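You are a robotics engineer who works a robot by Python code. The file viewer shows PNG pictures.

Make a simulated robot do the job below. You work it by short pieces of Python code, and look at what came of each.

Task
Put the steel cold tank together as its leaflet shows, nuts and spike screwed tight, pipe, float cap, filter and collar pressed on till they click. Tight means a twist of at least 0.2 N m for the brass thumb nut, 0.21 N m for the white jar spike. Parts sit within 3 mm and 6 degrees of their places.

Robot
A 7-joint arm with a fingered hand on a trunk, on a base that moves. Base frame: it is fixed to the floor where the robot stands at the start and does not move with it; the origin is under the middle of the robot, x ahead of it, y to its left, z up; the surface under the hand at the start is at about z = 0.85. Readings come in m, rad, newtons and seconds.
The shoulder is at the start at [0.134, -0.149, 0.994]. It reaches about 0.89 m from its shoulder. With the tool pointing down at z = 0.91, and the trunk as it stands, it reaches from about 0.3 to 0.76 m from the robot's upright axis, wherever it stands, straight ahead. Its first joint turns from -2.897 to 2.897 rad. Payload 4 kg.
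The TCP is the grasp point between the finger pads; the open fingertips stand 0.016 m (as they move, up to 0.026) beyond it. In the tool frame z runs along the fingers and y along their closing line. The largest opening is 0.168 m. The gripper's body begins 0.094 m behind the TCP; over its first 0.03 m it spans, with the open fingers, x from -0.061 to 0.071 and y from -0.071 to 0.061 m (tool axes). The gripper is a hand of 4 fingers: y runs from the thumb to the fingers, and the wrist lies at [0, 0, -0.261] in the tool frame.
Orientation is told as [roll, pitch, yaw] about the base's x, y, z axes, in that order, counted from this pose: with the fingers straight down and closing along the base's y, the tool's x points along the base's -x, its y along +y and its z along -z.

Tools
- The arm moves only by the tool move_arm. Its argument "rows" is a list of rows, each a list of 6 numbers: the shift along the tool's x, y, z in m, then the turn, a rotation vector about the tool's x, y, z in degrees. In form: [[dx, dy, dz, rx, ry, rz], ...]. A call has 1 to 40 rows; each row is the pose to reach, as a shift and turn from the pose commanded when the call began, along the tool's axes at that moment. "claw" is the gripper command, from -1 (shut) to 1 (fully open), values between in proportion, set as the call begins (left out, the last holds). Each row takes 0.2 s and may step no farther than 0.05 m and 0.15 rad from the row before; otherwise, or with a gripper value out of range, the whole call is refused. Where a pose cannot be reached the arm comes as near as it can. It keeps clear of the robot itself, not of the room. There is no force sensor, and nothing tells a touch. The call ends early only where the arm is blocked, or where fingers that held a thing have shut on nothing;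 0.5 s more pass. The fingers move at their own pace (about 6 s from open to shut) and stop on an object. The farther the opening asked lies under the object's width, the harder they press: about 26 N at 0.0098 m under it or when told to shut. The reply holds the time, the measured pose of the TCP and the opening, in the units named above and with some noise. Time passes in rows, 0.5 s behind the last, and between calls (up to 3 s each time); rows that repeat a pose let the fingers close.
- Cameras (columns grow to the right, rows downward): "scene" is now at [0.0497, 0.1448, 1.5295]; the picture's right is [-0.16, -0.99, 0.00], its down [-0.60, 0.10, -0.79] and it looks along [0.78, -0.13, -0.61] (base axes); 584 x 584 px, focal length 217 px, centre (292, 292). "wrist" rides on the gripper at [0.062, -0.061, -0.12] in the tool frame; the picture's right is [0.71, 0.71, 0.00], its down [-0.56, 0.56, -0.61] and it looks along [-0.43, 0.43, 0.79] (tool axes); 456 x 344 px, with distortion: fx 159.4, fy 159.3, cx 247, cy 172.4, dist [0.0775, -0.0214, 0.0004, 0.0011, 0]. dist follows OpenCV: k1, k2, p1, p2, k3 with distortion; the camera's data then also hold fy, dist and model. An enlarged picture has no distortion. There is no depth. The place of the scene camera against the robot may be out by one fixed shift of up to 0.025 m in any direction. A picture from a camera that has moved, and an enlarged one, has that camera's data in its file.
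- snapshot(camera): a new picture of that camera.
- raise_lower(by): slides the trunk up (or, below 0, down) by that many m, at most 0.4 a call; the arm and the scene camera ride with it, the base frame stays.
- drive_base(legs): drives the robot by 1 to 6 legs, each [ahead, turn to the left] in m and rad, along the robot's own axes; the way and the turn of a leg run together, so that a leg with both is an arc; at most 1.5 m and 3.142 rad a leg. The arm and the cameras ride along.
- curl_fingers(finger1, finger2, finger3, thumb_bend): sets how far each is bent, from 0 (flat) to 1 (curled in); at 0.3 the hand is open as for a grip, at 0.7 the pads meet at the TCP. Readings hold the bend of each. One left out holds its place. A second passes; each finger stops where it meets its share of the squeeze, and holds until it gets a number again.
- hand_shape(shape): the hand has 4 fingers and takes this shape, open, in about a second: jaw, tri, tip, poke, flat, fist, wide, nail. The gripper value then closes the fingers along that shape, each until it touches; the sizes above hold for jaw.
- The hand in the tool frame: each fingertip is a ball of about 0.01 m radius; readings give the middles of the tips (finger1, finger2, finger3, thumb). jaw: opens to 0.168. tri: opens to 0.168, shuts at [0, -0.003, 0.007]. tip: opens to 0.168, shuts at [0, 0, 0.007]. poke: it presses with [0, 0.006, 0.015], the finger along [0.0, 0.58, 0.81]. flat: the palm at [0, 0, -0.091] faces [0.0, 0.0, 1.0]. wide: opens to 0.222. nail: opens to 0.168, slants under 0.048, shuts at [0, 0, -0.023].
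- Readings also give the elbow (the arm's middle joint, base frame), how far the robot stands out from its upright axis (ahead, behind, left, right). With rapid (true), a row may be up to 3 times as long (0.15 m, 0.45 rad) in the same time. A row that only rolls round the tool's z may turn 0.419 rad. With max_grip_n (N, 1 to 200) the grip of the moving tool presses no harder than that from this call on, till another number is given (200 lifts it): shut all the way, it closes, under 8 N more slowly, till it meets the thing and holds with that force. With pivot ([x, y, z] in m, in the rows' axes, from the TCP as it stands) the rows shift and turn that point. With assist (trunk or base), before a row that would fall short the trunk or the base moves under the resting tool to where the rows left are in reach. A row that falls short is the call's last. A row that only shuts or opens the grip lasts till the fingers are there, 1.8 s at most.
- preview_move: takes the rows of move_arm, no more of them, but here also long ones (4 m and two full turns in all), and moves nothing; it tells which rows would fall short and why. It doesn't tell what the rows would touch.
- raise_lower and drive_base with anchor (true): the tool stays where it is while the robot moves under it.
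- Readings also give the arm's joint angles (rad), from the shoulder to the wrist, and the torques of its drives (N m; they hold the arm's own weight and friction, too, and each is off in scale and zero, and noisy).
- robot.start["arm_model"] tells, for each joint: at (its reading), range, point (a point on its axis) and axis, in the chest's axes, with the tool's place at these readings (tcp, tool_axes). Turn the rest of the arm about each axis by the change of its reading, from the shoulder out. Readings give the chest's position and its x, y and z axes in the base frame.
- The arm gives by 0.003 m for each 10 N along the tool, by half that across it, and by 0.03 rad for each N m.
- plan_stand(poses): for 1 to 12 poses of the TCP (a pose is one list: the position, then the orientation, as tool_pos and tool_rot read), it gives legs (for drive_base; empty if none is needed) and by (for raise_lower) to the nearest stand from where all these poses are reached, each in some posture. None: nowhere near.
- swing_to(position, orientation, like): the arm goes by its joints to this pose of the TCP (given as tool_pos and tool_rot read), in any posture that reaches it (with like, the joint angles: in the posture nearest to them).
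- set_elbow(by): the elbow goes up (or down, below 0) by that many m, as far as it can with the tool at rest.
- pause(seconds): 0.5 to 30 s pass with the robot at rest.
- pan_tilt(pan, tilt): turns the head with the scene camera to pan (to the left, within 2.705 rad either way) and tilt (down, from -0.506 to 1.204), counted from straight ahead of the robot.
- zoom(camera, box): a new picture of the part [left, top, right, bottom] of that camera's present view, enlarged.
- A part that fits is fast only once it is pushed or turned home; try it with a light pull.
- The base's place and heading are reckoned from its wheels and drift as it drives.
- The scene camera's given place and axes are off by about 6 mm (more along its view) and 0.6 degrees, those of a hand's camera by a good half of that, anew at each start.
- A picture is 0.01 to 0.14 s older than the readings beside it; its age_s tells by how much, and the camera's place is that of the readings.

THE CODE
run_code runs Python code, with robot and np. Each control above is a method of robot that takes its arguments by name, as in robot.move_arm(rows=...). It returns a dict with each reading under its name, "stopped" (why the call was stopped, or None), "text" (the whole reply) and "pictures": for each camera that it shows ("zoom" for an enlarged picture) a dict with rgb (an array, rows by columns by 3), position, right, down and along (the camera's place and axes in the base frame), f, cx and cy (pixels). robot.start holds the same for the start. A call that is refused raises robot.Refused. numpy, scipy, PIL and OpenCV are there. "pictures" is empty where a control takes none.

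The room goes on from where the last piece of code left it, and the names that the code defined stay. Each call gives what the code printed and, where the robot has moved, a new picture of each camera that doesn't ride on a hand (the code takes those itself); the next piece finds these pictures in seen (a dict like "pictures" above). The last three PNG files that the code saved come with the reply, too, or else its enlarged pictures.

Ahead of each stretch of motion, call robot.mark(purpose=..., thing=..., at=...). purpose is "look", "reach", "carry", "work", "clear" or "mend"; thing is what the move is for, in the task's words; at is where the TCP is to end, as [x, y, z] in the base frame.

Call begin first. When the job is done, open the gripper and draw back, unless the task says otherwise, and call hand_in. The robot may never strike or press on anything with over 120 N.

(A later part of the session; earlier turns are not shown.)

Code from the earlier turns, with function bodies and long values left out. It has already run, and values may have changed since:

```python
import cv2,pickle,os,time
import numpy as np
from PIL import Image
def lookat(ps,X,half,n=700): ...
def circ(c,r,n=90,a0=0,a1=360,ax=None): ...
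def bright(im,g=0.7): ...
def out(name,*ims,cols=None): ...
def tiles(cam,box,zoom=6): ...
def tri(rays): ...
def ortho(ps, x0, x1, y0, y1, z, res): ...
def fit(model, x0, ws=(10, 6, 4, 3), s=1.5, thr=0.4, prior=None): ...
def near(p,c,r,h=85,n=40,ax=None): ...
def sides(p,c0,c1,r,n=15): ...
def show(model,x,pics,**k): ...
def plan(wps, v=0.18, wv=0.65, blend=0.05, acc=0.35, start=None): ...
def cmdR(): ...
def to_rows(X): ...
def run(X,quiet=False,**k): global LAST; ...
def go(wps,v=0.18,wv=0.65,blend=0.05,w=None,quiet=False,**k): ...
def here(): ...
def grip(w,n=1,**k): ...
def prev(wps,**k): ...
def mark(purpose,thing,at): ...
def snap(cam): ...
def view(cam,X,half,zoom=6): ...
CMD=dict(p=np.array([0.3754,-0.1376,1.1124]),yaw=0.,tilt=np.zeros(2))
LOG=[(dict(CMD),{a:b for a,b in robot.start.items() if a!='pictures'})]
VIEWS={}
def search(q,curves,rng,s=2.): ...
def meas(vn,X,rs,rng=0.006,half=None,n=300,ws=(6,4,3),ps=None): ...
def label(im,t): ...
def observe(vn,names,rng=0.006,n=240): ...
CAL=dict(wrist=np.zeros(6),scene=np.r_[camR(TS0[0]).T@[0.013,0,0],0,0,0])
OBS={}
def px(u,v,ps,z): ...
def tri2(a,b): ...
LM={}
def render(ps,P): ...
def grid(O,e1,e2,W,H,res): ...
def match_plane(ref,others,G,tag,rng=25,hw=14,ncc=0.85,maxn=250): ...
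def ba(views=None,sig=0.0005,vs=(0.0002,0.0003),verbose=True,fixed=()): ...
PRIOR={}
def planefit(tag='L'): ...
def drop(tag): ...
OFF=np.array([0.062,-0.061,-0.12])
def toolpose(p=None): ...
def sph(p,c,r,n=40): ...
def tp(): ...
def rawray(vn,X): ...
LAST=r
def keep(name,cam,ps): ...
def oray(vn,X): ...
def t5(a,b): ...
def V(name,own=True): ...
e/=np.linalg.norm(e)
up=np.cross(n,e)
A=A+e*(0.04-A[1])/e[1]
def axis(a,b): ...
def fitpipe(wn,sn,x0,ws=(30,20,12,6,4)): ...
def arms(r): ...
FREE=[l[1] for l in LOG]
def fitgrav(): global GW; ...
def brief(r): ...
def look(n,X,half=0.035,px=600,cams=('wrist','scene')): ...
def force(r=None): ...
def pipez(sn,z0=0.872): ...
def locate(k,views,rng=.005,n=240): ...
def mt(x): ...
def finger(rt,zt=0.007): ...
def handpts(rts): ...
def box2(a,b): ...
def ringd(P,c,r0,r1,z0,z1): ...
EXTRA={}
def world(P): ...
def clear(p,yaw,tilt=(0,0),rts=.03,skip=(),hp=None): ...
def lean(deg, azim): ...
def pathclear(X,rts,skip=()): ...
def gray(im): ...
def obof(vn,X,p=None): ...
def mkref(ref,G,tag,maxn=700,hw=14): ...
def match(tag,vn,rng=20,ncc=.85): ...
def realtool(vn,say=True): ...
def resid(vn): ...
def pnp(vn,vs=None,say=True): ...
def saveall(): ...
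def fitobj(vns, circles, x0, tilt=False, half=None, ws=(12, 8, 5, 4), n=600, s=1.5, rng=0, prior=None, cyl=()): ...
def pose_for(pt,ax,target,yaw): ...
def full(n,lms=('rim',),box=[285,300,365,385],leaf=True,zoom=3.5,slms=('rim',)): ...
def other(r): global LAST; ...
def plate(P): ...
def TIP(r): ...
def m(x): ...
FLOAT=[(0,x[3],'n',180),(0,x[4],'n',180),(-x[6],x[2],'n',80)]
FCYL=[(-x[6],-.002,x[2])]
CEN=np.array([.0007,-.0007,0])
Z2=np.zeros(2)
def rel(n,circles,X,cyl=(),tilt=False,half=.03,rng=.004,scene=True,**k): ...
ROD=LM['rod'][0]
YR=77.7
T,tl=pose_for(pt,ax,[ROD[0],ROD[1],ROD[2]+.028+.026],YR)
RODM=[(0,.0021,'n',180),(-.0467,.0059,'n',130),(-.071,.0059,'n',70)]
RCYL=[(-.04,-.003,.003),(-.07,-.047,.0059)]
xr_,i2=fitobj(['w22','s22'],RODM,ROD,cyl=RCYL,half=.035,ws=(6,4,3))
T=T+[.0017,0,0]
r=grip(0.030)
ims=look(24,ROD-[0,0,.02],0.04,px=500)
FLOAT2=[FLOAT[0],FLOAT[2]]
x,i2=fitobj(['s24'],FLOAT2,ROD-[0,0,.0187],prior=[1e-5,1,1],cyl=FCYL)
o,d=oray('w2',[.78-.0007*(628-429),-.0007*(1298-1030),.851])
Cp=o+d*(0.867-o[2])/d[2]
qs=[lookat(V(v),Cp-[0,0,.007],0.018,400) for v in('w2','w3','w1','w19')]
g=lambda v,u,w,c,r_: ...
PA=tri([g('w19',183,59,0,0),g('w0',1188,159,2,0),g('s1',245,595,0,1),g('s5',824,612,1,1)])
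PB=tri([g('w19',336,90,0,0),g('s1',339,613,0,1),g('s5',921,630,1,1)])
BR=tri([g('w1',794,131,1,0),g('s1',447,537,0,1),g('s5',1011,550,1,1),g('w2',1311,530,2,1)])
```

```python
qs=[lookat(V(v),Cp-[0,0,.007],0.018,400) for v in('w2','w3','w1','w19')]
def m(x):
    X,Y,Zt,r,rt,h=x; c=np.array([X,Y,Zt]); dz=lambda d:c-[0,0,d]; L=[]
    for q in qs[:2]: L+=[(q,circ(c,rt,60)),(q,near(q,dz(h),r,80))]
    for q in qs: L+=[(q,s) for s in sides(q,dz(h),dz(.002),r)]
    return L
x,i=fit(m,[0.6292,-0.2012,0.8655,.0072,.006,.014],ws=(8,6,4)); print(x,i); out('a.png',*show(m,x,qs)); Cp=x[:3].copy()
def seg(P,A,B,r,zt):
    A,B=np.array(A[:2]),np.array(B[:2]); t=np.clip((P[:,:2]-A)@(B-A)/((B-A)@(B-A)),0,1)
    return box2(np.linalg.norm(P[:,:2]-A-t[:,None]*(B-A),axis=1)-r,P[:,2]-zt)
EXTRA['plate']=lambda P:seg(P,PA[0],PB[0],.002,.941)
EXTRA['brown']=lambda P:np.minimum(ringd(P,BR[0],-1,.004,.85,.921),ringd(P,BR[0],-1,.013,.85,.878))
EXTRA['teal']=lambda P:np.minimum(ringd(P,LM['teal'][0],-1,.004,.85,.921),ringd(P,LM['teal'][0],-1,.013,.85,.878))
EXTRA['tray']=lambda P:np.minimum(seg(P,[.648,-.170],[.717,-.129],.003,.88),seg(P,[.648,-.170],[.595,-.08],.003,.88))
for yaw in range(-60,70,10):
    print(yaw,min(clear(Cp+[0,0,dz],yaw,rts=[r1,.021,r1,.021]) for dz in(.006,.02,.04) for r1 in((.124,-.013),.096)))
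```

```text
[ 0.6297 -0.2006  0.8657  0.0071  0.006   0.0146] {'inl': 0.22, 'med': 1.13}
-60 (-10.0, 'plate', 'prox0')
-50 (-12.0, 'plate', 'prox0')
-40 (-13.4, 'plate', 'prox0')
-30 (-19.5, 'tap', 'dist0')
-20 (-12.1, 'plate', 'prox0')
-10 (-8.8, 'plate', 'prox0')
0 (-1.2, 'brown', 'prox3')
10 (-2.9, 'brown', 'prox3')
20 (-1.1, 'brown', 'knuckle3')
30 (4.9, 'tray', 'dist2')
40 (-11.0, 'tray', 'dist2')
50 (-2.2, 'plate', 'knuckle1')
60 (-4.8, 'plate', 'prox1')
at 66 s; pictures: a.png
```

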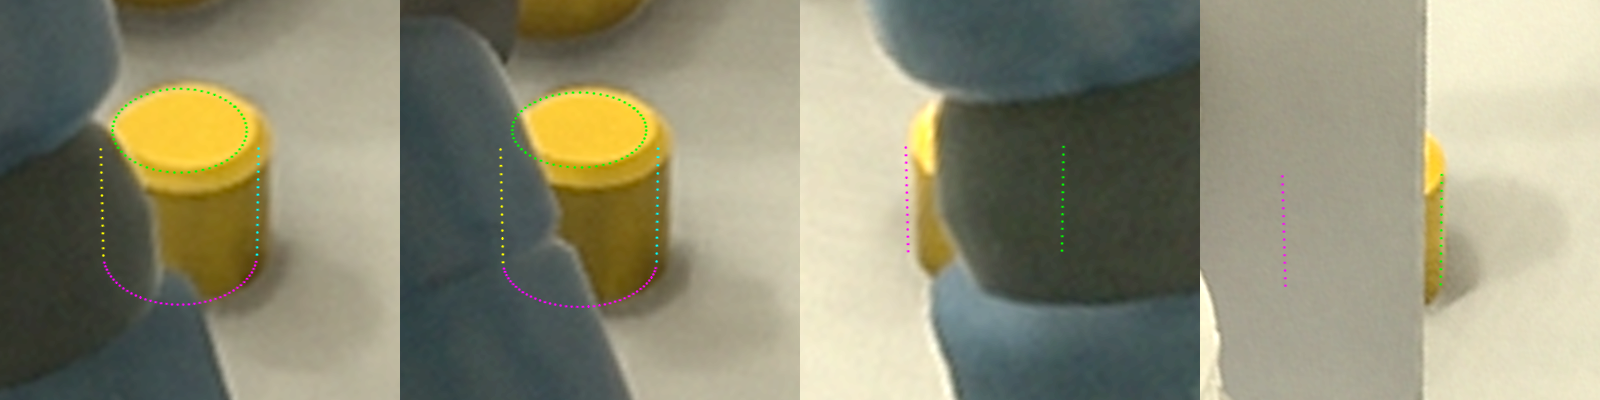

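```python
for yaw in range(22,34,2):
    print(yaw,min(clear(Cp+[0,0,dz],yaw,rts=[r1,.021,r1,.021]) for dz in(.006,.02,.04) for r1 in((.124,-.013),(.11,-.003),.096)))
BIAS=np.array([-.002,.006,-.0005]); YC=27
H=Cp-BIAS; H[2]=0.935
wps=[([*CMD['p'][:2],1.04],YR,Z2),([0.62,0.2,1.03],55,Z2),([*H[:2],0.995],YC,Z2),(H,YC,Z2)]
X=plan(wps,v=.17,blend=.045); print(len(X),pathclear(X[2:],[(.124,-.013),.0245]*2))
prev(wps,v=.17,blend=.045)
```

```text
22 (0.9, 'brown', 'knuckle3')
24 (3.0, 'brown', 'knuckle3')
26 (5.1, 'brown', 'knuckle3')
28 (7.3, 'brown', 'knuckle3')
30 (4.9, 'tray', 'dist2')
32 (1.8, 'tray', 'dist2')
27 (23.5, 'plate', 'dist1', [0.632, -0.207, 0.935])
every row is in reach
fingertips at the last pose, as now bent (base frame): [[0.527, -0.26, 0.943], [0.621, -0.185, 0.928], [0.739, -0.152, 0.944], [0.643, -0.228, 0.928]]
at 66 s; pictures: scene
```

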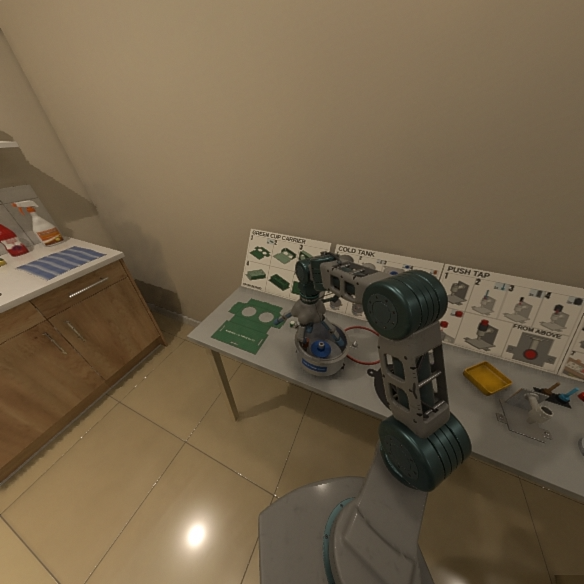

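```python
YC=28; H[2]=0.915
wps=[([*CMD['p'][:2],1.04],YR,Z2),([0.62,0.2,1.03],55,Z2),([*H[:2],0.998],YC,Z2),(H,YC,Z2)]
X=plan(wps,v=.17,blend=.04); print(len(X),pathclear(X[2:],[(.124,-.013),.0245]*2))
mark('reach','yellow float cap',Cp)
r=go(wps,v=.17,blend=.04); FREE.append(LOG[-1][1]); print(r['fingertips'])
LM['brown']=(BR[0],[.003])
ims=full(25,lms=('teal','tap'),slms=(),box=[500,340,584,430])
out('a.png',*[cv2.resize(i,None,fx=.5,fy=.5) for i in ims])
Image.fromarray(snap('wrist')['rgb']).resize((912,688),Image.LANCZOS).save('b.png')
out('c.png',bright(lookat(V('w25'),Cp,0.025,600)['rgb']),bright(lookat(V('s25'),Cp+[0,0,.05],0.12,600)['rgb']))
```

```text
28 (13.8, 'plate', 'knuckle1', [0.632, -0.207, 0.915])
t 72.5 stop None cmd [ 0.6317 -0.2066  0.915 ] 28.0 err mm [-0.1 -1.9 -0.2] rot [-0.23  0.29 28.07] gap 0.0296 Fup [-0.6  0.6]
  q [1.607, -0.442, 1.199, 0.354, -0.391, 1.587, -2.471] tq [-0.29, 0.11, -19.45, -6.18, 0.04, -0.08, 0.06] chest [0.1276, 0.296, 1.0727]
[[0.1236, 0.0001, -0.0131], [0.0003, 0.0246, 0.0061], [-0.1243, 0.0, -0.0125], [-0.0002, -0.0243, 0.0072]]
leaflet 7
w25 resid mm {'teal': 0.13, 'tap': 0.29}
w25 real [ 0.6284 -0.2001  0.9142] real-cmd [-3.33  6.49 -0.8 ] real-read [-3.22  8.4  -0.6 ] rot err deg [-0.29  0.01  0.16]
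at 73 s; pictures: scene, a.png, b.png, c.png
```

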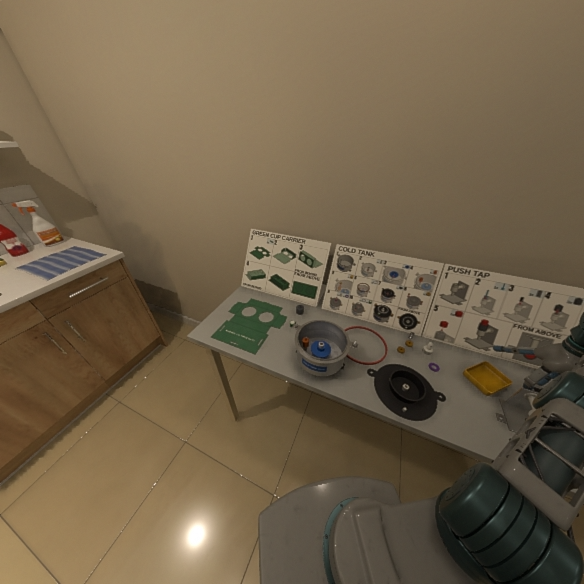

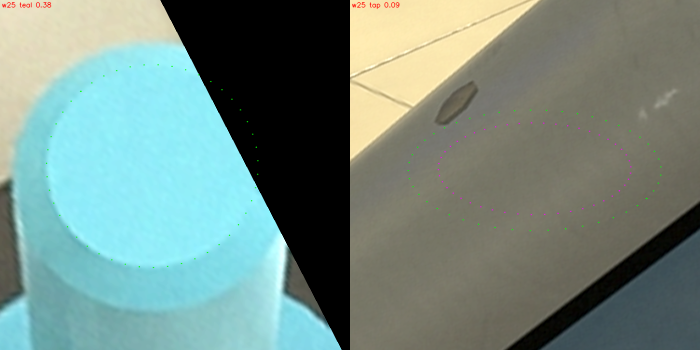

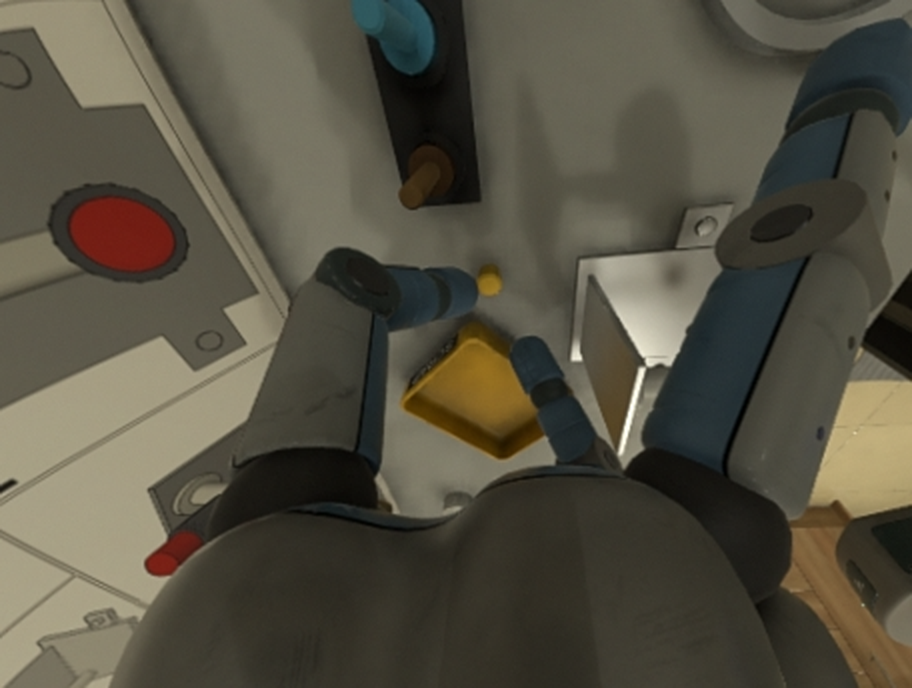

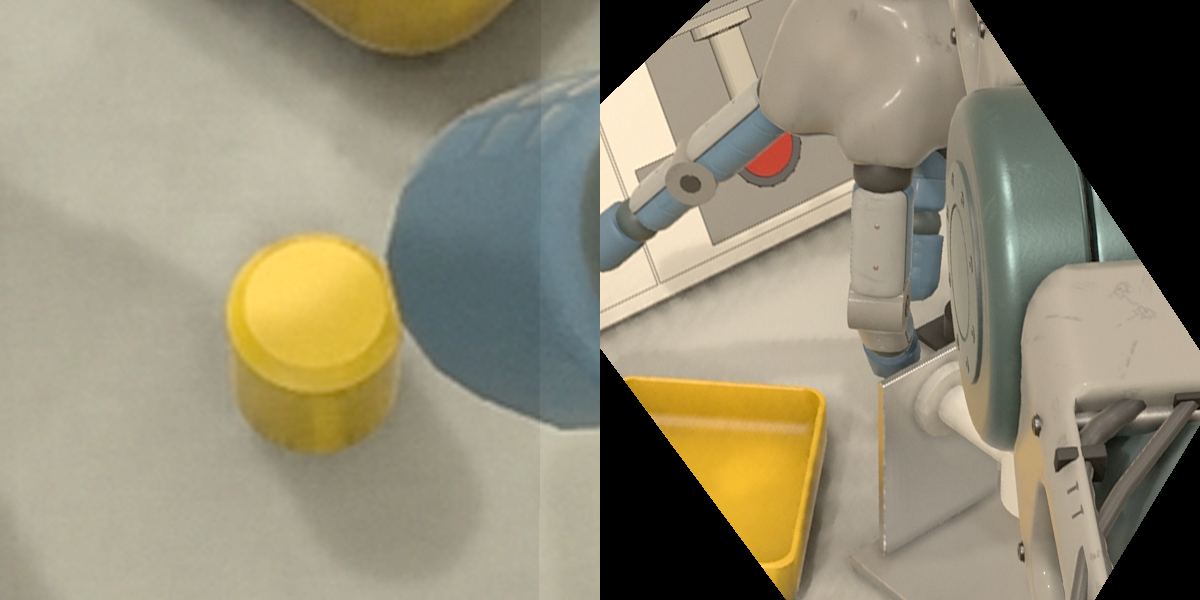

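```python
OBS.pop(('w25','tap')); ims=observe('w25',['scr2'],.002,n=300); P,R=pnp('w25')
qs=[lookat(V(v),Cp-[0,0,.007],0.016,450) for v in('w25','w2','w3')]
def m(x):
    X,Y,Zt,r,rt,h,h1,r1=x; c=np.array([X,Y,Zt]); dz=lambda d:c-[0,0,d]; L=[]
    for q in qs: L+=[(q,near(q,c,rt,130)),(q,near(q,dz(h),r,80)),(q,near(q,dz(h1),r,80))]+[(q,s) for s in sides(q,dz(h),dz(.003),r)]
    return L
x,i=fit(m,[0.6308,-0.2012,0.8657,.007,.0057,.014,.002,.007],ws=(10,6,4)); print(x,i); out('a.png',*show(m,x,qs),*ims); Cp=x[:3].copy()
CAP=[(0,x[4],'n',130),(-x[5],x[3],'n',80),(-x[6],x[3],'n',80)]; CCYL=[(-x[5],-.003,x[3])]; HC=x[5]
print('cap-tool',Cp-P-R@CEN)
```

```text
w25 resid mm {'teal': 0.04, 'scr2': 0.09}
w25 real [ 0.6281 -0.1998  0.9157] real-cmd [-3.63  6.75  0.71] real-read [-3.52  8.66  0.91] rot err deg [-0.31  0.4   0.06]
[ 0.6306 -0.2008  0.8658  0.0072  0.006   0.0145  0.0018  0.007 ] {'inl': 0.42, 'med': 0.74}
cap-tool [ 0.0029  0.     -0.0499]
at 73 s; pictures: a.png
```

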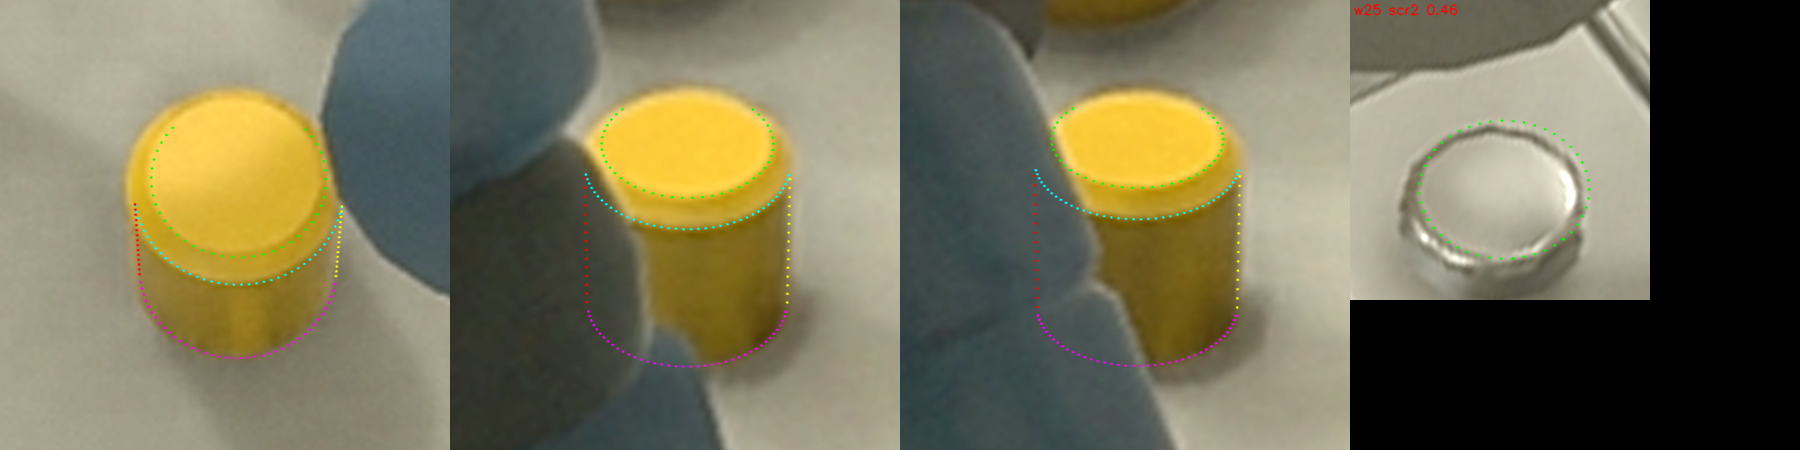

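```python
CAP=[(0,.0057,'n',130),(-.0145,.0072,'n',80),(-.0019,.0072,'n',80)]; CCYL=[(-.0145,-.003,.0072)]
BIAS=P-CMD['p']; Gc=CMD['p']+[.0027,0,-.0438]
mark('reach','yellow float cap',Gc)
r=go([(Gc+[0,0,.025],YC,Z2),(Gc,YC,Z2)],v=0.04,blend=0.012,w=0.025); print(r['fingertips'])
pt,ax,x,ims=rel(26,CAP,Cp,CCYL,scene=False,half=.03); out('a.png',*ims)
```

```text
t 74.3 stop None cmd [ 0.6344 -0.2066  0.8712] 28.0 err mm [2.2 0.8 0.5] rot [-0.23  0.29 28.07] gap 0.0255 Fup [-0.2 -1.2]
  q [1.637, -0.48, 1.365, 0.194, -0.431, 1.583, -2.423] tq [0.1, 0.04, -19.53, -6.67, 0.15, 0.05, 0.14] chest [0.1278, 0.2959, 1.0727]
[[0.1236, 0.0004, -0.0124], [0.0003, 0.0224, 0.0072], [-0.1236, 0.0008, -0.0127], [-0.0002, -0.0216, 0.0079]]
['w26'] fit [ 0.6274 -0.2034  0.8699] tilt [] {'inl': 0.54, 'med': 0.84}
in tool mm [ 4.65 -1.53  2.01] axis deg [ 0.25 -0.37] world off [-3.1  -2.61 -1.98]
at 74 s; pictures: scene, a.png
```

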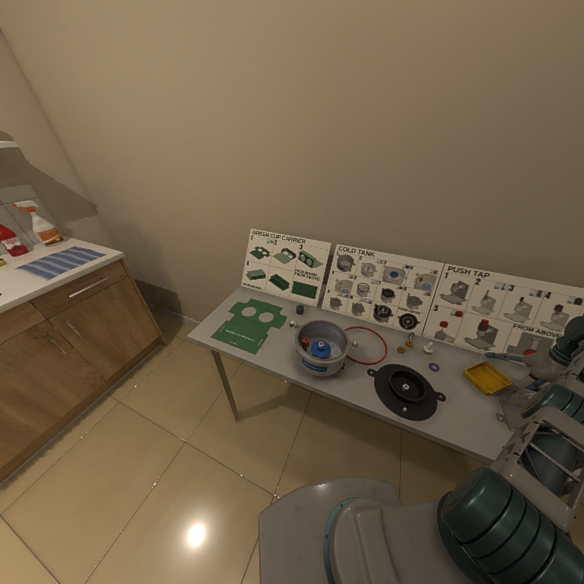

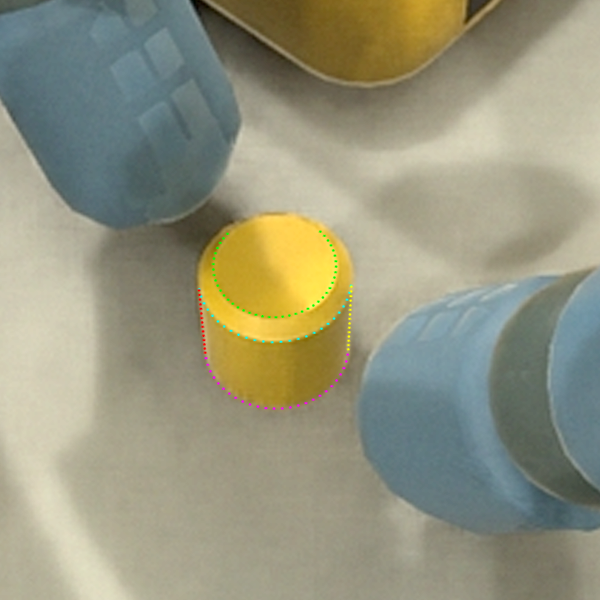

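```python
keep('w26','wrist',tiles('wrist',[0,0,456,344],3.5))
print(match('L','w26'))
LM['captop']=(Cp,[.0057]); ims=[]
for v in('w25','w26','w1','w2'): ims+=observe(v,['brown'],.004,n=300)
for v in('w25','w26','w2','w3'):
    x,i2=fitobj([v],CAP,Cp,cyl=CCYL,rng=.004,half=.015,n=300,prior=[1,1,1e-6]); ims+=i2; OBS[(v,'captop')]=(obof(v,x)[0],np.array([.0057])/np.linalg.norm(x-V(v)[0]['position']))
ims+=observe('w26',['scr2'],.004,n=300)
G3=grid(A+0.15*e+0.2*up,e,-up,900,500,0.0004); mkref('w25',G3,'Q',200); print([match('Q',v,rng=25) for v in('w26','w0','s1','w19','w2')])
out('a.png',*ims,cols=5)
CALb,LMb=dict(CAL),dict(LM)
PRIOR['scene']=(CAL['scene'],np.ones(6)*1e-5)
ba(views=['s0','s1','s5','s6','s11','w0','w1','w2','w3','w5','w6','w11','w19','w25','w26'],vs=(.004,.002),verbose=False,fixed=('scene','wrist'))
for v in('w25','w26'):
    resid(v); P,R=realtool(v); print('cap in tool',R.T@(LM['captop'][0]-P),'world',LM['captop'][0]-P-R@CEN)
print(LM['captop'],LM['stub'])
```

```text
4
['w25'] fit [ 0.6304 -0.2006  0.8658] tilt [] {'inl': 0.41, 'med': 1.13}
['w26'] fit [ 0.6279 -0.201   0.8658] tilt [] {'inl': 0.41, 'med': 1.19}
['w2'] fit [ 0.6304 -0.201   0.8658] tilt [] {'inl': 0.38, 'med': 0.98}
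['w3'] fit [ 0.6307 -0.2008  0.8658] tilt [] {'inl': 0.34, 'med': 0.99}
[11, 7, 17, 10, 2]
scene [ 0.74 -8.39 12.45 -0.42  5.27 -1.62] +- [0. 0. 0. 0. 0. 0.]
wrist [-1.   -0.59 -0.49  2.59  3.23 -3.12] +- [0. 0. 0. 0. 0. 0.]
stand 0 [-8.36  7.92  0.05  0.12  0.79 13.22]
w25 resid mm {'teal': 0.03, 'scr2': 0.04, 'brown': 0.1, 'captop': 0.14}
w25 real [ 0.6292 -0.2018  0.9144] real-cmd [-2.49  4.75 -0.64] real-read [-2.38  6.66 -0.44] rot err deg [-0.45  0.26  0.1 ]
cap in tool [-0.002  -0.0018  0.05  ] world [ 0.0027 -0.0001 -0.05  ]
w26 resid mm {'brown': 0.14, 'captop': 0.14, 'scr2': 2.95}
w26 real [ 0.6346 -0.2012  0.8695] real-cmd [ 0.17  5.38 -1.66] real-read [-2.02  4.59 -2.16] rot err deg [-0.46  0.    0.12]
cap in tool [ 0.0034 -0.      0.0052] world [-0.0027 -0.0007 -0.0052]
(array([ 0.6316, -0.2028,  0.8643]), [0.0057]) (array([0.6342, 0.4446, 0.8841]), [0.005])
at 74 s; pictures: a.png
```

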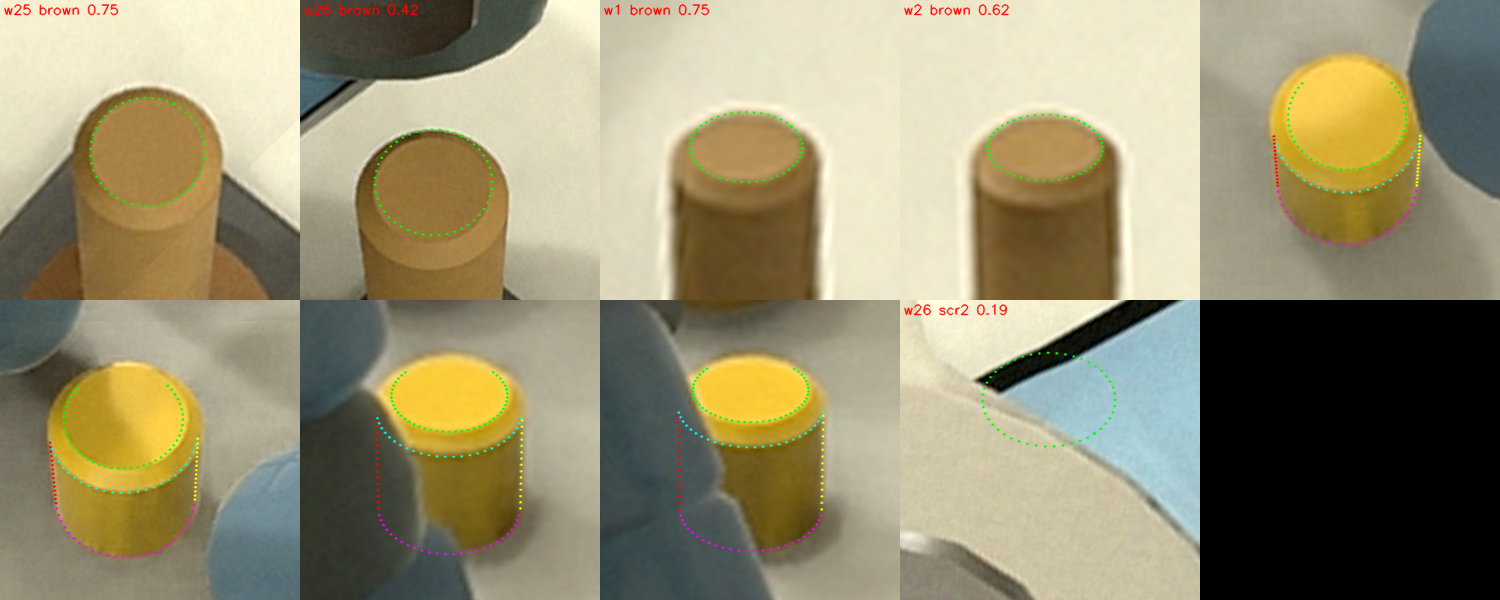

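```python
CAL.clear(); CAL.update(CALb); LM.update(LMb); OBS.pop(('w26','scr2'))
CAP=[(0,.0058,'n',130),(-.0148,.0074,'n',80),(-.0019,.0074,'n',80)]; CCYL=[(-.0148,-.003,.0074)]
r=go([(Gc+[-.0014,-.0004,-.0004],YC,Z2)],v=0.02,w=0.021); print(r['fingertips'])
pt,ax,x,ims=rel(27,CAP,Cp,CCYL,scene=False,half=.03); out('a.png',*ims)
def along(pt,z): return OFF+(pt-OFF)*(z-OFF[2])/(pt[2]-OFF[2])
print(along(pt,.005))
```

```text
t 75.0 stop None cmd [ 0.633  -0.207   0.8708] 28.0 err mm [ 1.6  0.6 -0.4] rot [-0.23  0.29 28.07] gap 0.024 Fup [-0.9  0.9]
  q [1.648, -0.49, 1.365, 0.192, -0.438, 1.583, -2.416] tq [-0.17, 0.25, -19.92, -6.06, 0.15, -0.03, 0.08] chest [0.1277, 0.2959, 1.0727]
[[0.1228, -0.0001, -0.0117], [0.0001, 0.0164, 0.0039], [-0.1224, 0.0001, -0.0112], [-0.0002, -0.0181, 0.0049]]
['w27'] fit [ 0.6284 -0.2022  0.8672] tilt [] {'inl': 0.42, 'med': 0.66}
in tool mm [ 1.75 -1.31  4.37] axis deg [ 0.3 -0.3] world off [-0.65 -1.06 -4.36]
[ 0.0014 -0.001   0.005 ]
at 75 s; pictures: scene, a.png
```

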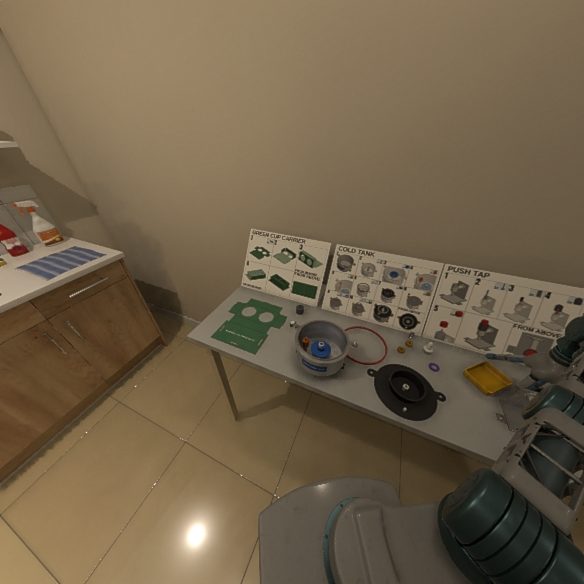

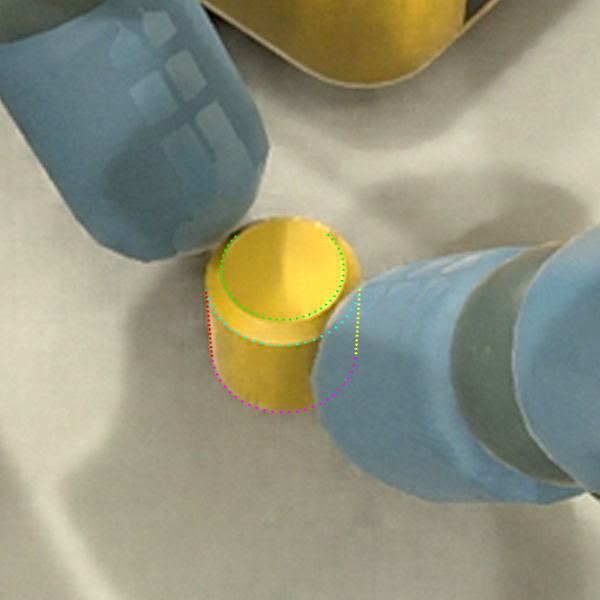

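```python
for c_,l in LOG: print(l['time'],l['finger_gap'],l['bend'],np.round(np.array(l['fingertips'])[[1,3]][:,1:].ravel()*1e3,1))
P,R=realtool('w27',False)
ims=[]
for vn in('w26','w27'):
    P,R=realtool(vn,False)
    G=grid(P+R@[0.0,0.045,-0.035],R@[0,-1,0],R@[0,0,1],900,650,0.0001); im=bright(render(V(vn),G)).copy()
    for t in np.array(VIEWS[vn]['read']['fingertips'])[[1,3]]: cv2.drawMarker(im,(int((0.045-t[1])*1e4),int((t[2]+.035)*1e4)),(255,0,0))
    ims.append(im)
out('a.png',*ims,cols=1); print(LAST['text'])
```

```text
0.0 0.1677 [0.3, 0.3, 0.3, 0.3] [ 92.6   6.6 -93.8   7.5]
4.3 0.0495 [0.58, 0.58, 0.58, 0.58] [ 34.1   6.6 -34.1   7.2]
5.7 0.0495 [0.58, 0.58, 0.58, 0.58] [ 34.1   6.6 -34.1   7.2]
7.1 0.0344 [0.62, 0.62, 0.62, 0.62] [ 26.9   7.1 -27.1   7. ]
7.7 0.0258 [0.67, 0.67, 0.67, 0.64] [ 18.6   5.2 -20.5   5. ]
9.0 0.018 [0.68, 0.68, 0.68, 0.66] [ 14.2   5.6 -15.3   4.6]
12.7 0.0177 [0.68, 0.68, 0.68, 0.66] [ 14.3   5.7 -15.3   4.6]
20.4 0.0172 [0.68, 0.68, 0.68, 0.66] [ 14.3   5.7 -15.1   6. ]
22.9 0.0172 [0.68, 0.68, 0.68, 0.66] [ 14.3   5.7 -15.1   6. ]
24.8 0.0172 [0.68, 0.68, 0.68, 0.66] [ 14.2   5.6 -15.9   6. ]
25.9 0.0178 [0.68, 0.68, 0.68, 0.66] [ 14.2   5.6 -15.3   5.3]
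26.9 0.0183 [0.68, 0.68, 0.68, 0.66] [ 14.2   5.6 -14.6   5.1]
27.2 0.0183 [0.68, 0.68, 0.68, 0.66] [ 14.2   5.6 -14.6   5.1]
28.4 0.0393 [0.61, 0.61, 0.61, 0.6] [ 28.    6.2 -29.2   6.6]
32.3 0.039 [0.61, 0.61, 0.61, 0.6] [ 28.    6.2 -27.8   6.7]
33.9 0.039 [0.61, 0.61, 0.61, 0.61] [ 28.    6.2 -27.8   6.7]
34.7 0.0365 [0.65, 0.66, 0.66, 0.62] [ 19.2   3.4 -22.5   3.3]
35.4 0.0361 [0.65, 0.66, 0.65, 0.62] [ 20.5   3.7 -22.5   3.3]
36.8 0.0355 [0.65, 0.66, 0.65, 0.62] [ 20.5   3.7 -22.5   3.3]
40.7 0.035 [0.65, 0.66, 0.65, 0.62] [ 20.5   3.7 -21.6   5.5]
42.2 0.035 [0.65, 0.66, 0.65, 0.62] [ 20.5   3.7 -21.6   5.5]
43.7 0.0349 [0.65, 0.66, 0.65, 0.62] [ 21.2   3.8 -21.6   5.5]
44.6 0.0356 [0.65, 0.66, 0.66, 0.62] [ 19.3   4.7 -21.8   4.1]
45.7 0.0411 [0.64, 0.64, 0.64, 0.61] [ 23.4   4.  -25.1   4. ]
48.0 0.0416 [0.6, 0.6, 0.6, 0.6] [ 29.5   5.4 -29.6   7.2]
48.9 0.1673 [0.08, 0.31, 0.08, 0.3] [ 91.5   6.7 -93.    7.3]
54.5 0.0421 [0.04, 0.6, 0.05, 0.59] [ 29.9   7.5 -31.6   6.1]
56.1 0.0331 [0.05, 0.62, 0.04, 0.62] [ 26.7   7.6 -26.1   7.1]
57.6 0.0195 [0.16, 0.66, 0.15, 0.65] [ 18.6   5.7 -18.2   5.7]
63.2 0.0193 [0.27, 0.66, 0.27, 0.66] [ 18.6   5.7 -18.2   5.7]
65.1 0.0193 [0.27, 0.65, 0.27, 0.66] [ 18.6   5.7 -18.2   5.7]
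66.4 0.0297 [0.1, 0.63, 0.08, 0.63] [ 24.6   6.1 -24.3   7.2]
72.5 0.0296 [0.05, 0.63, 0.05, 0.63] [ 24.6   6.1 -24.3   7.2]
74.3 0.0255 [0.05, 0.64, 0.05, 0.64] [ 22.4   7.2 -21.6   7.9]
75.0 0.024 [0.05, 0.68, 0.06, 0.64] [ 16.4   3.9 -18.1   4.9]
time: 75.0
tool_pos: [0.6346, -0.2064, 0.8704]
tool_rot: [-0.004, 0.005, 0.49]
finger_gap: 0.024
shape: tip
bend: [0.05, 0.68, 0.06, 0.64]
fingertips: [[0.1228, -0.0001, -0.0117], [0.0001, 0.0164, 0.0039], [-0.1224, 0.0001, -0.0112], [-0.0002, -0.0181, 0.0049]]
joint angles: [1.648, -0.49, 1.365, 0.192, -0.438, 1.583, -2.416]
joint torques: [-0.17, 0.25, -19.92, -6.06, 0.15, -0.03, 0.08]
elbow: [0.4146, -0.0301, 1.0916]
joints allow a turn about the tool's z of: [6.283, -0.873]
trunk travel left (down, up): [-0.557, 0.033]
robot x, y, heading: [0.1282, 0.2967, 0.37]
stands out: [0.429, 0.257, 0.267, 0.742]
chest position: [0.1277, 0.2959, 1.0727]
chest axes: [[0.934, 0.3572, -0.0001], [-0.3572, 0.934, 0.0002], [0.0001, -0.0001, 1.0]]
head pan, tilt: [-0.164, 0.653]
at 75 s; pictures: a.png
```

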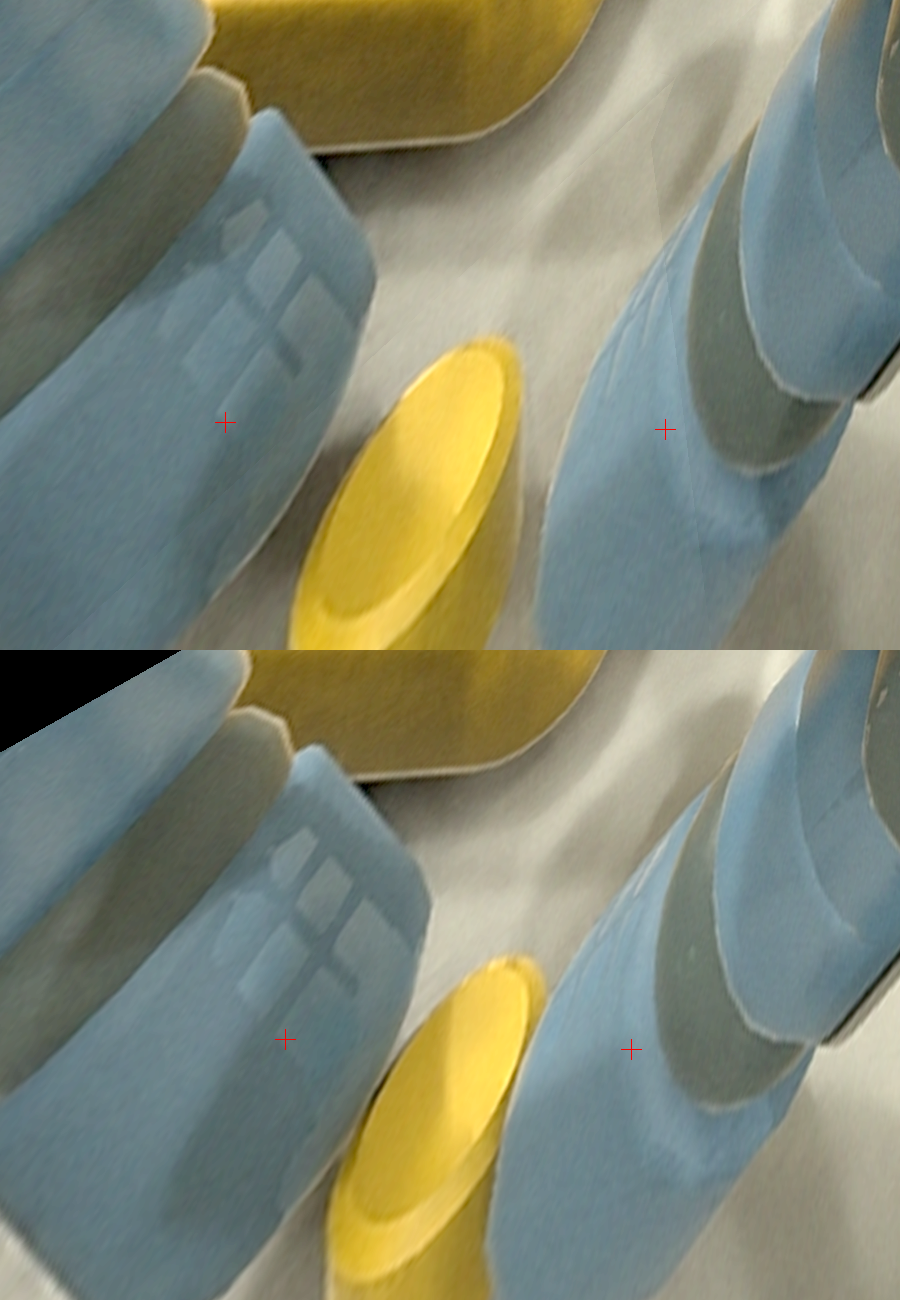

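```python
r=go([(CMD['p']-[0,0,.0015],YC,Z2)],v=0.02); print(r['fingertips'],r['bend'])
pt,ax,x,ims=rel(28,CAP,Cp,CCYL,scene=False,half=.03); out('a.png',*ims); print(along(pt,.0035))
```

```text
t 75.7 stop None cmd [ 0.633  -0.207   0.8693] 28.0 err mm [ 2.7 -0.6 -0.8] rot [-0.23  0.29 28.07] gap 0.0217 Fup [-0.2 -1. ]
  q [1.641, -0.483, 1.372, 0.187, -0.436, 1.583, -2.419] tq [-0.17, 0.15, -19.56, -6.6, 0.12, 0.08, 0.14] chest [0.1278, 0.2958, 1.0727]
[[0.1228, -0.0001, -0.0117], [-0.0003, 0.0213, 0.0068], [-0.1248, -0.0002, -0.012], [-0.0005, -0.0208, 0.0068]] [0.05, 0.65, 0.05, 0.65]
['w28'] fit [ 0.6283 -0.2015  0.8657] tilt [] {'inl': 0.55, 'med': 0.72}
in tool mm [ 1.52 -0.58  4.37] axis deg [ 0.36 -0.27] world off [-0.79 -0.31 -4.37]
[ 0.0019 -0.001   0.0035]
at 76 s; pictures: scene, a.png
```

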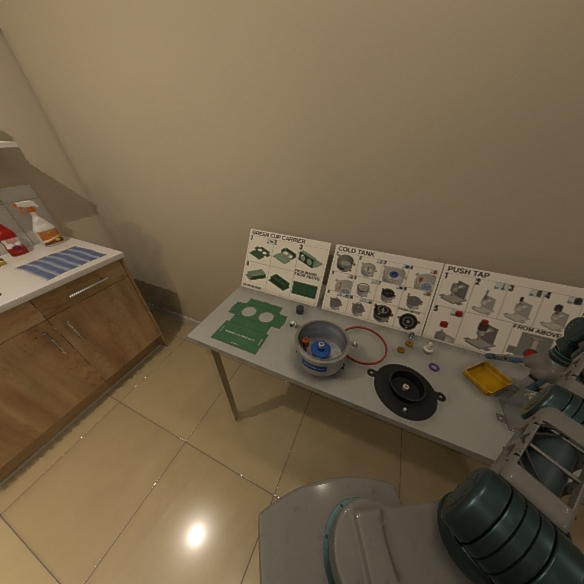

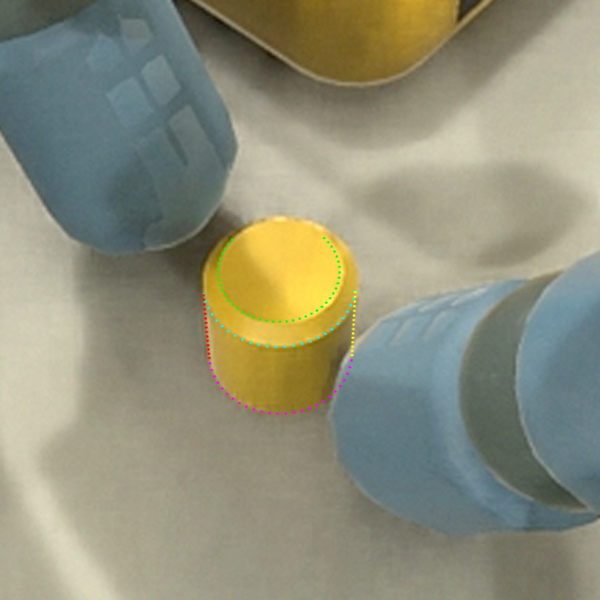

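```python
x_=here(); x_[:3]+=[-.0005,-.0002,-.0012]
r=run(np.array([x_]*7),claw=-1,max_grip_n=5); print(r['fingertips'],r['bend'])
pt,ax,x,ims=rel(29,CAP,Cp,CCYL,scene=False,half=.03,tilt=True); out('a.png',*ims); print(along(pt,.002))
```

```text
t 77.6 stop None cmd [ 0.6325 -0.2072  0.8681] 28.0 err mm [ 2.1 -0.5 -0.7] rot [-0.23  0.17 28.07] gap 0.0123 Fup [-0.2 -0. ]
  q [1.648, -0.489, 1.374, 0.183, -0.44, 1.583, -2.416] tq [0.0, 0.02, -19.57, -6.32, 0.08, 0.03, 0.13] chest [0.1277, 0.2959, 1.0727]
[[0.1036, 0.0, 0.0018], [0.0, 0.0153, 0.0055], [-0.1028, 0.0003, 0.002], [0.0001, -0.0136, 0.0063]] [0.22, 0.67, 0.22, 0.67]
['w29'] fit [ 0.6269 -0.2028  0.8685] tilt [-0.32 -2.85] {'inl': 0.58, 'med': 0.33}
in tool mm [ 2.85 -1.17  0.31] axis deg [ 1.93 -2.66] world off [-1.68 -1.43 -0.29]
[ 0.002  -0.0003  0.002 ]
at 78 s; pictures: scene, a.png
```

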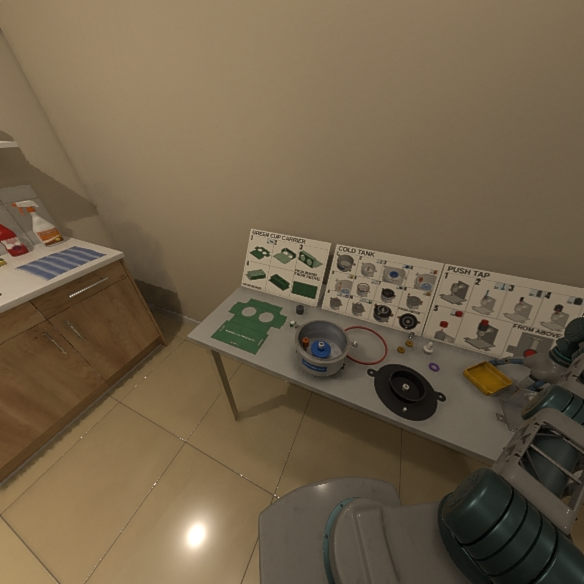

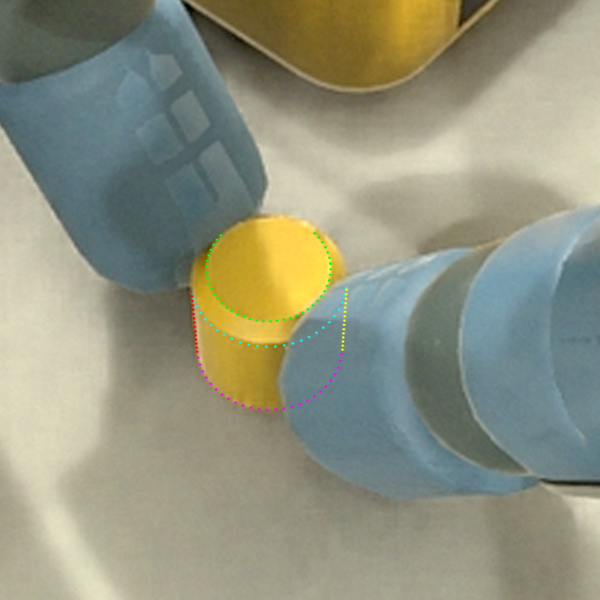

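```python
BIAS=np.array([-.002,.0019,-.002]); pt=along(pt,.0015)
T,tl=pose_for(pt,np.array([0,0,-1.]),[ROD[0],ROD[1],ROD[2]+.0148+.02],YR); T=T-BIAS; tl=np.radians([.3,.1]); print(T)
wps=[([CMD['p'][0]+.001,CMD['p'][1],1.0],YC,Z2),([0.62,0.2,1.03],55,Z2),([*T[:2],1.04],YR,tl),(T,YR,tl)]
X=plan(wps,v=.17,blend=.04,acc=.2); txt=robot.preview_move(rows=to_rows(X))['text']; print(len(X),txt)
assert 'every row' in txt
mark('carry','yellow float cap',T-[0,0,.03])
r=run(X); FREE.append(LOG[-1][1]); print(r['fingertips'])
ims=full(30,lms=('rim','pipe','rod'),slms=('rim',),leaf=False)
keep('w30z','wrist',view('wrist',ROD+[0,0,.025],0.02)); CAL[('view','w30z')]=CAL[('view','w30')]
x,i2=fitobj(['w30z','s30'],CAP,[ROD[0],ROD[1],ROD[2]+.035],tilt=True,rng=.004,cyl=CCYL,half=.025,n=800); print('bottom off',x[:3]-.0148*axis(*x[3:])-ROD)
out('a.png',i2[0],cv2.resize(i2[1],(800,800)))
```

```text
[0.6472 0.5002 0.9805]
30 every row is in reach
fingertips at the last pose, as now bent (base frame): [[0.625, 0.399, 0.976], [0.633, 0.503, 0.972], [0.669, 0.601, 0.977], [0.661, 0.497, 0.972]]
t 84.1 stop None cmd [0.6472 0.5002 0.9805] 77.7 err mm [ 0.6  0.9 -1.7] rot [ 0.   -0.23 77.69] gap 0.0123 Fup [-0.4 -1.4]
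  q [1.435, -1.689, 0.92, 0.653, -0.621, 1.566, -1.686] tq [0.19, -0.41, -17.92, -6.55, -0.01, -0.02, 0.14] chest [0.1275, 0.2961, 1.0724]
[[0.1023, 0.0006, 0.0022], [0.0, 0.0153, 0.0055], [-0.1026, 0.0002, 0.0026], [0.0001, -0.0136, 0.0063]]
w30 resid mm {'rim': 0.1, 'pipe': 0.09, 'rod': 0.02}
w30 real [0.6463 0.5025 0.9781] real-cmd [-0.83  2.32 -2.34] real-read [-1.45  1.44 -0.66] rot err deg [-0.17 -0.21  0.01]
s30 resid mm {'rim': 0.01}
['w30z', 's30'] fit [0.6463 0.5007 0.9756] tilt [ 2.14 -2.16] {'inl': 0.34, 'med': 0.96}
bottom off [0.0004 0.0015 0.0186]
at 84 s; pictures: scene, a.png
```

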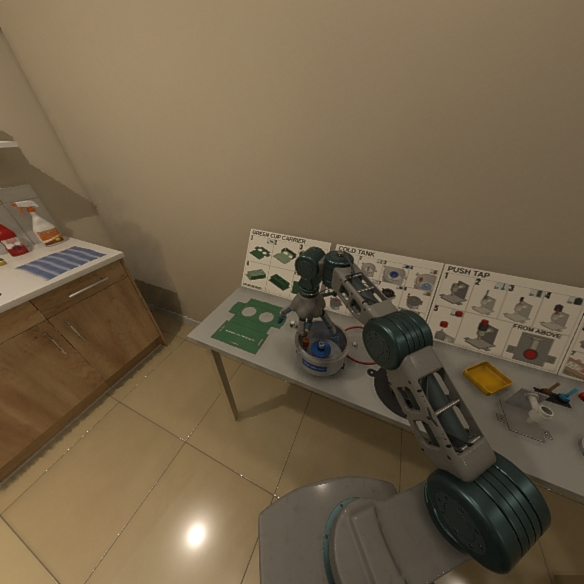

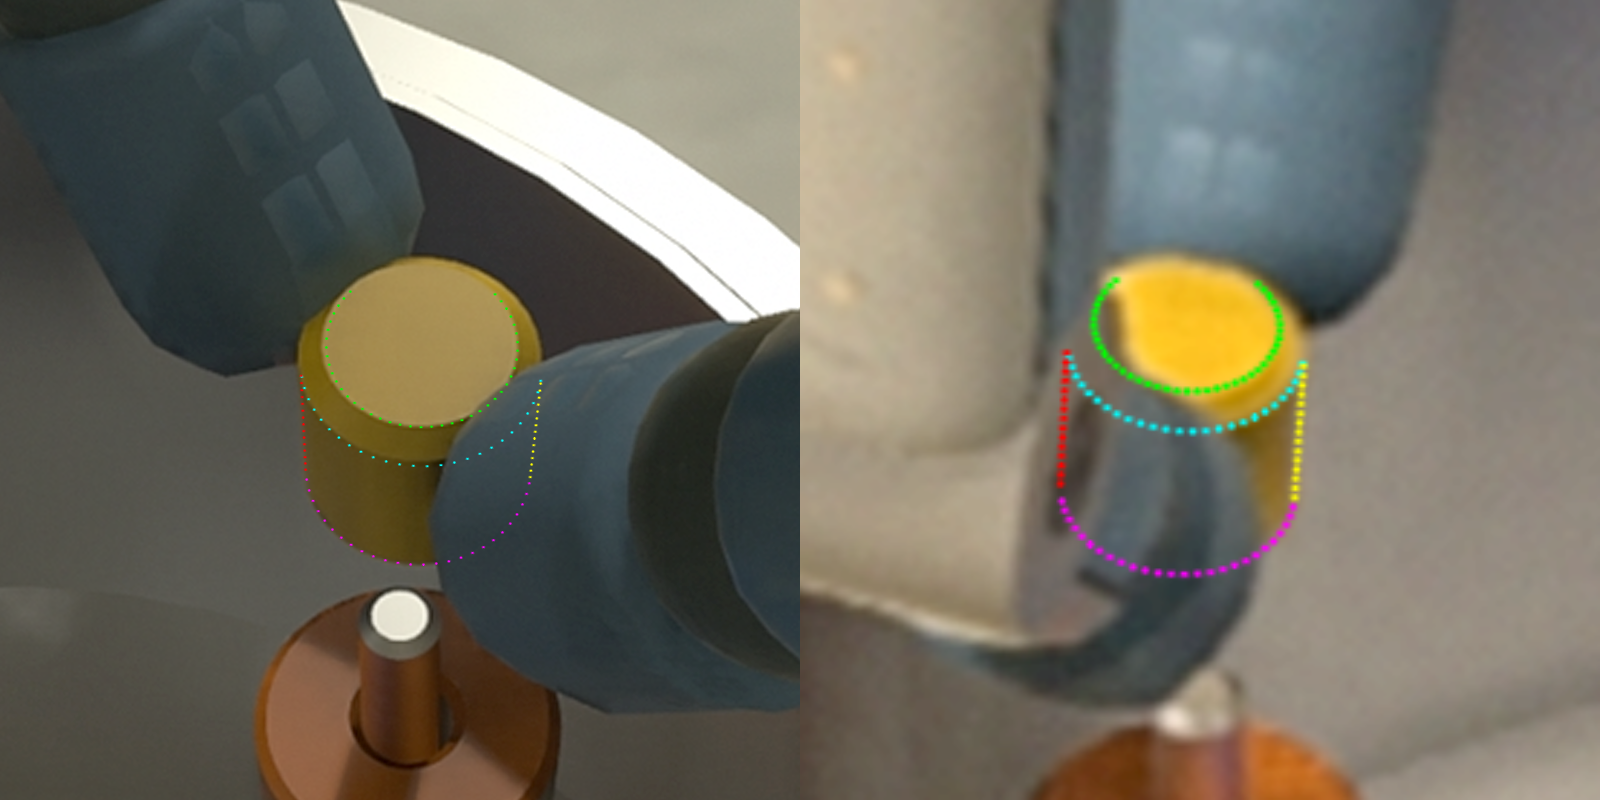

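```python
def capdims(vn,X0):
    q=lookat(V(vn),np.array(X0)-[0,0,.007],0.014,600)
    def m(x):
        X,Y,Zt,rt,h,h1=x; r=.0074; c=np.array([X,Y,Zt]); dz=lambda d:c-[0,0,d]
        return [(q,near(q,c,rt,180,70)),(q,near(q,dz(h),r,80)),(q,near(q,dz(h1),r,120))]+[(q,s) for s in sides(q,dz(h),dz(.003),r)]
    x,i=fit(m,[*X0,.0058,.0148,.0015],ws=(10,6,4),s=2); print(vn,x,i); return x,show(m,x,[q])
d1,i1=capdims('w28',[0.6283,-0.2015,0.8657]); d2,i2=capdims('w27',[0.6284,-0.2022,0.8672]); d=(d1+d2)/2
CAP=[(0,d[3],'n',180),(-d[4],.0074,'n',80),(-d[5],.0074,'n',120)]; CCYL=[(-d[4],-.003,.0074)]; HC=d[4]
x,i3=fitobj(['w30z'],CAP,x,tilt=True,cyl=CCYL,half=.014,n=600,s=2); print('bottom off',x[:3]-HC*axis(*x[3:])-ROD)
x,i3=fitobj(['w30z','s30'],CAP,x,tilt=True,cyl=CCYL,half=.014,n=600,s=2); print('bottom off',x[:3]-HC*axis(*x[3:])-ROD)
out('a.png',*i1,*i2,i3[0],cv2.resize(i3[1],(600,600)),cols=2)
P,R=realtool('w30'); print(R.T@(x[:3]-P))
```

```text
w28 [ 0.628  -0.2032  0.8681  0.0059  0.0142  0.0015] {'inl': 0.57, 'med': 0.54}
w27 [ 0.6283 -0.2029  0.8677  0.0059  0.0141  0.0015] {'inl': 0.51, 'med': 0.6}
['w30z'] fit [0.6464 0.5002 0.9764] tilt [ 0.52 -1.14] {'inl': 0.51, 'med': 0.42}
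bottom off [0.001  0.0007 0.0201]
['w30z', 's30'] fit [0.646  0.5007 0.9755] tilt [ 1.37 -2.43] {'inl': 0.36, 'med': 0.71}
bottom off [0.0004 0.0016 0.0192]
w30 real [0.6463 0.5025 0.9781] real-cmd [-0.83  2.32 -2.34] real-read [-1.45  1.44 -0.66] rot err deg [-0.17 -0.21  0.01]
[ 0.0018 -0.0001  0.0027]
at 84 s; pictures: a.png
```

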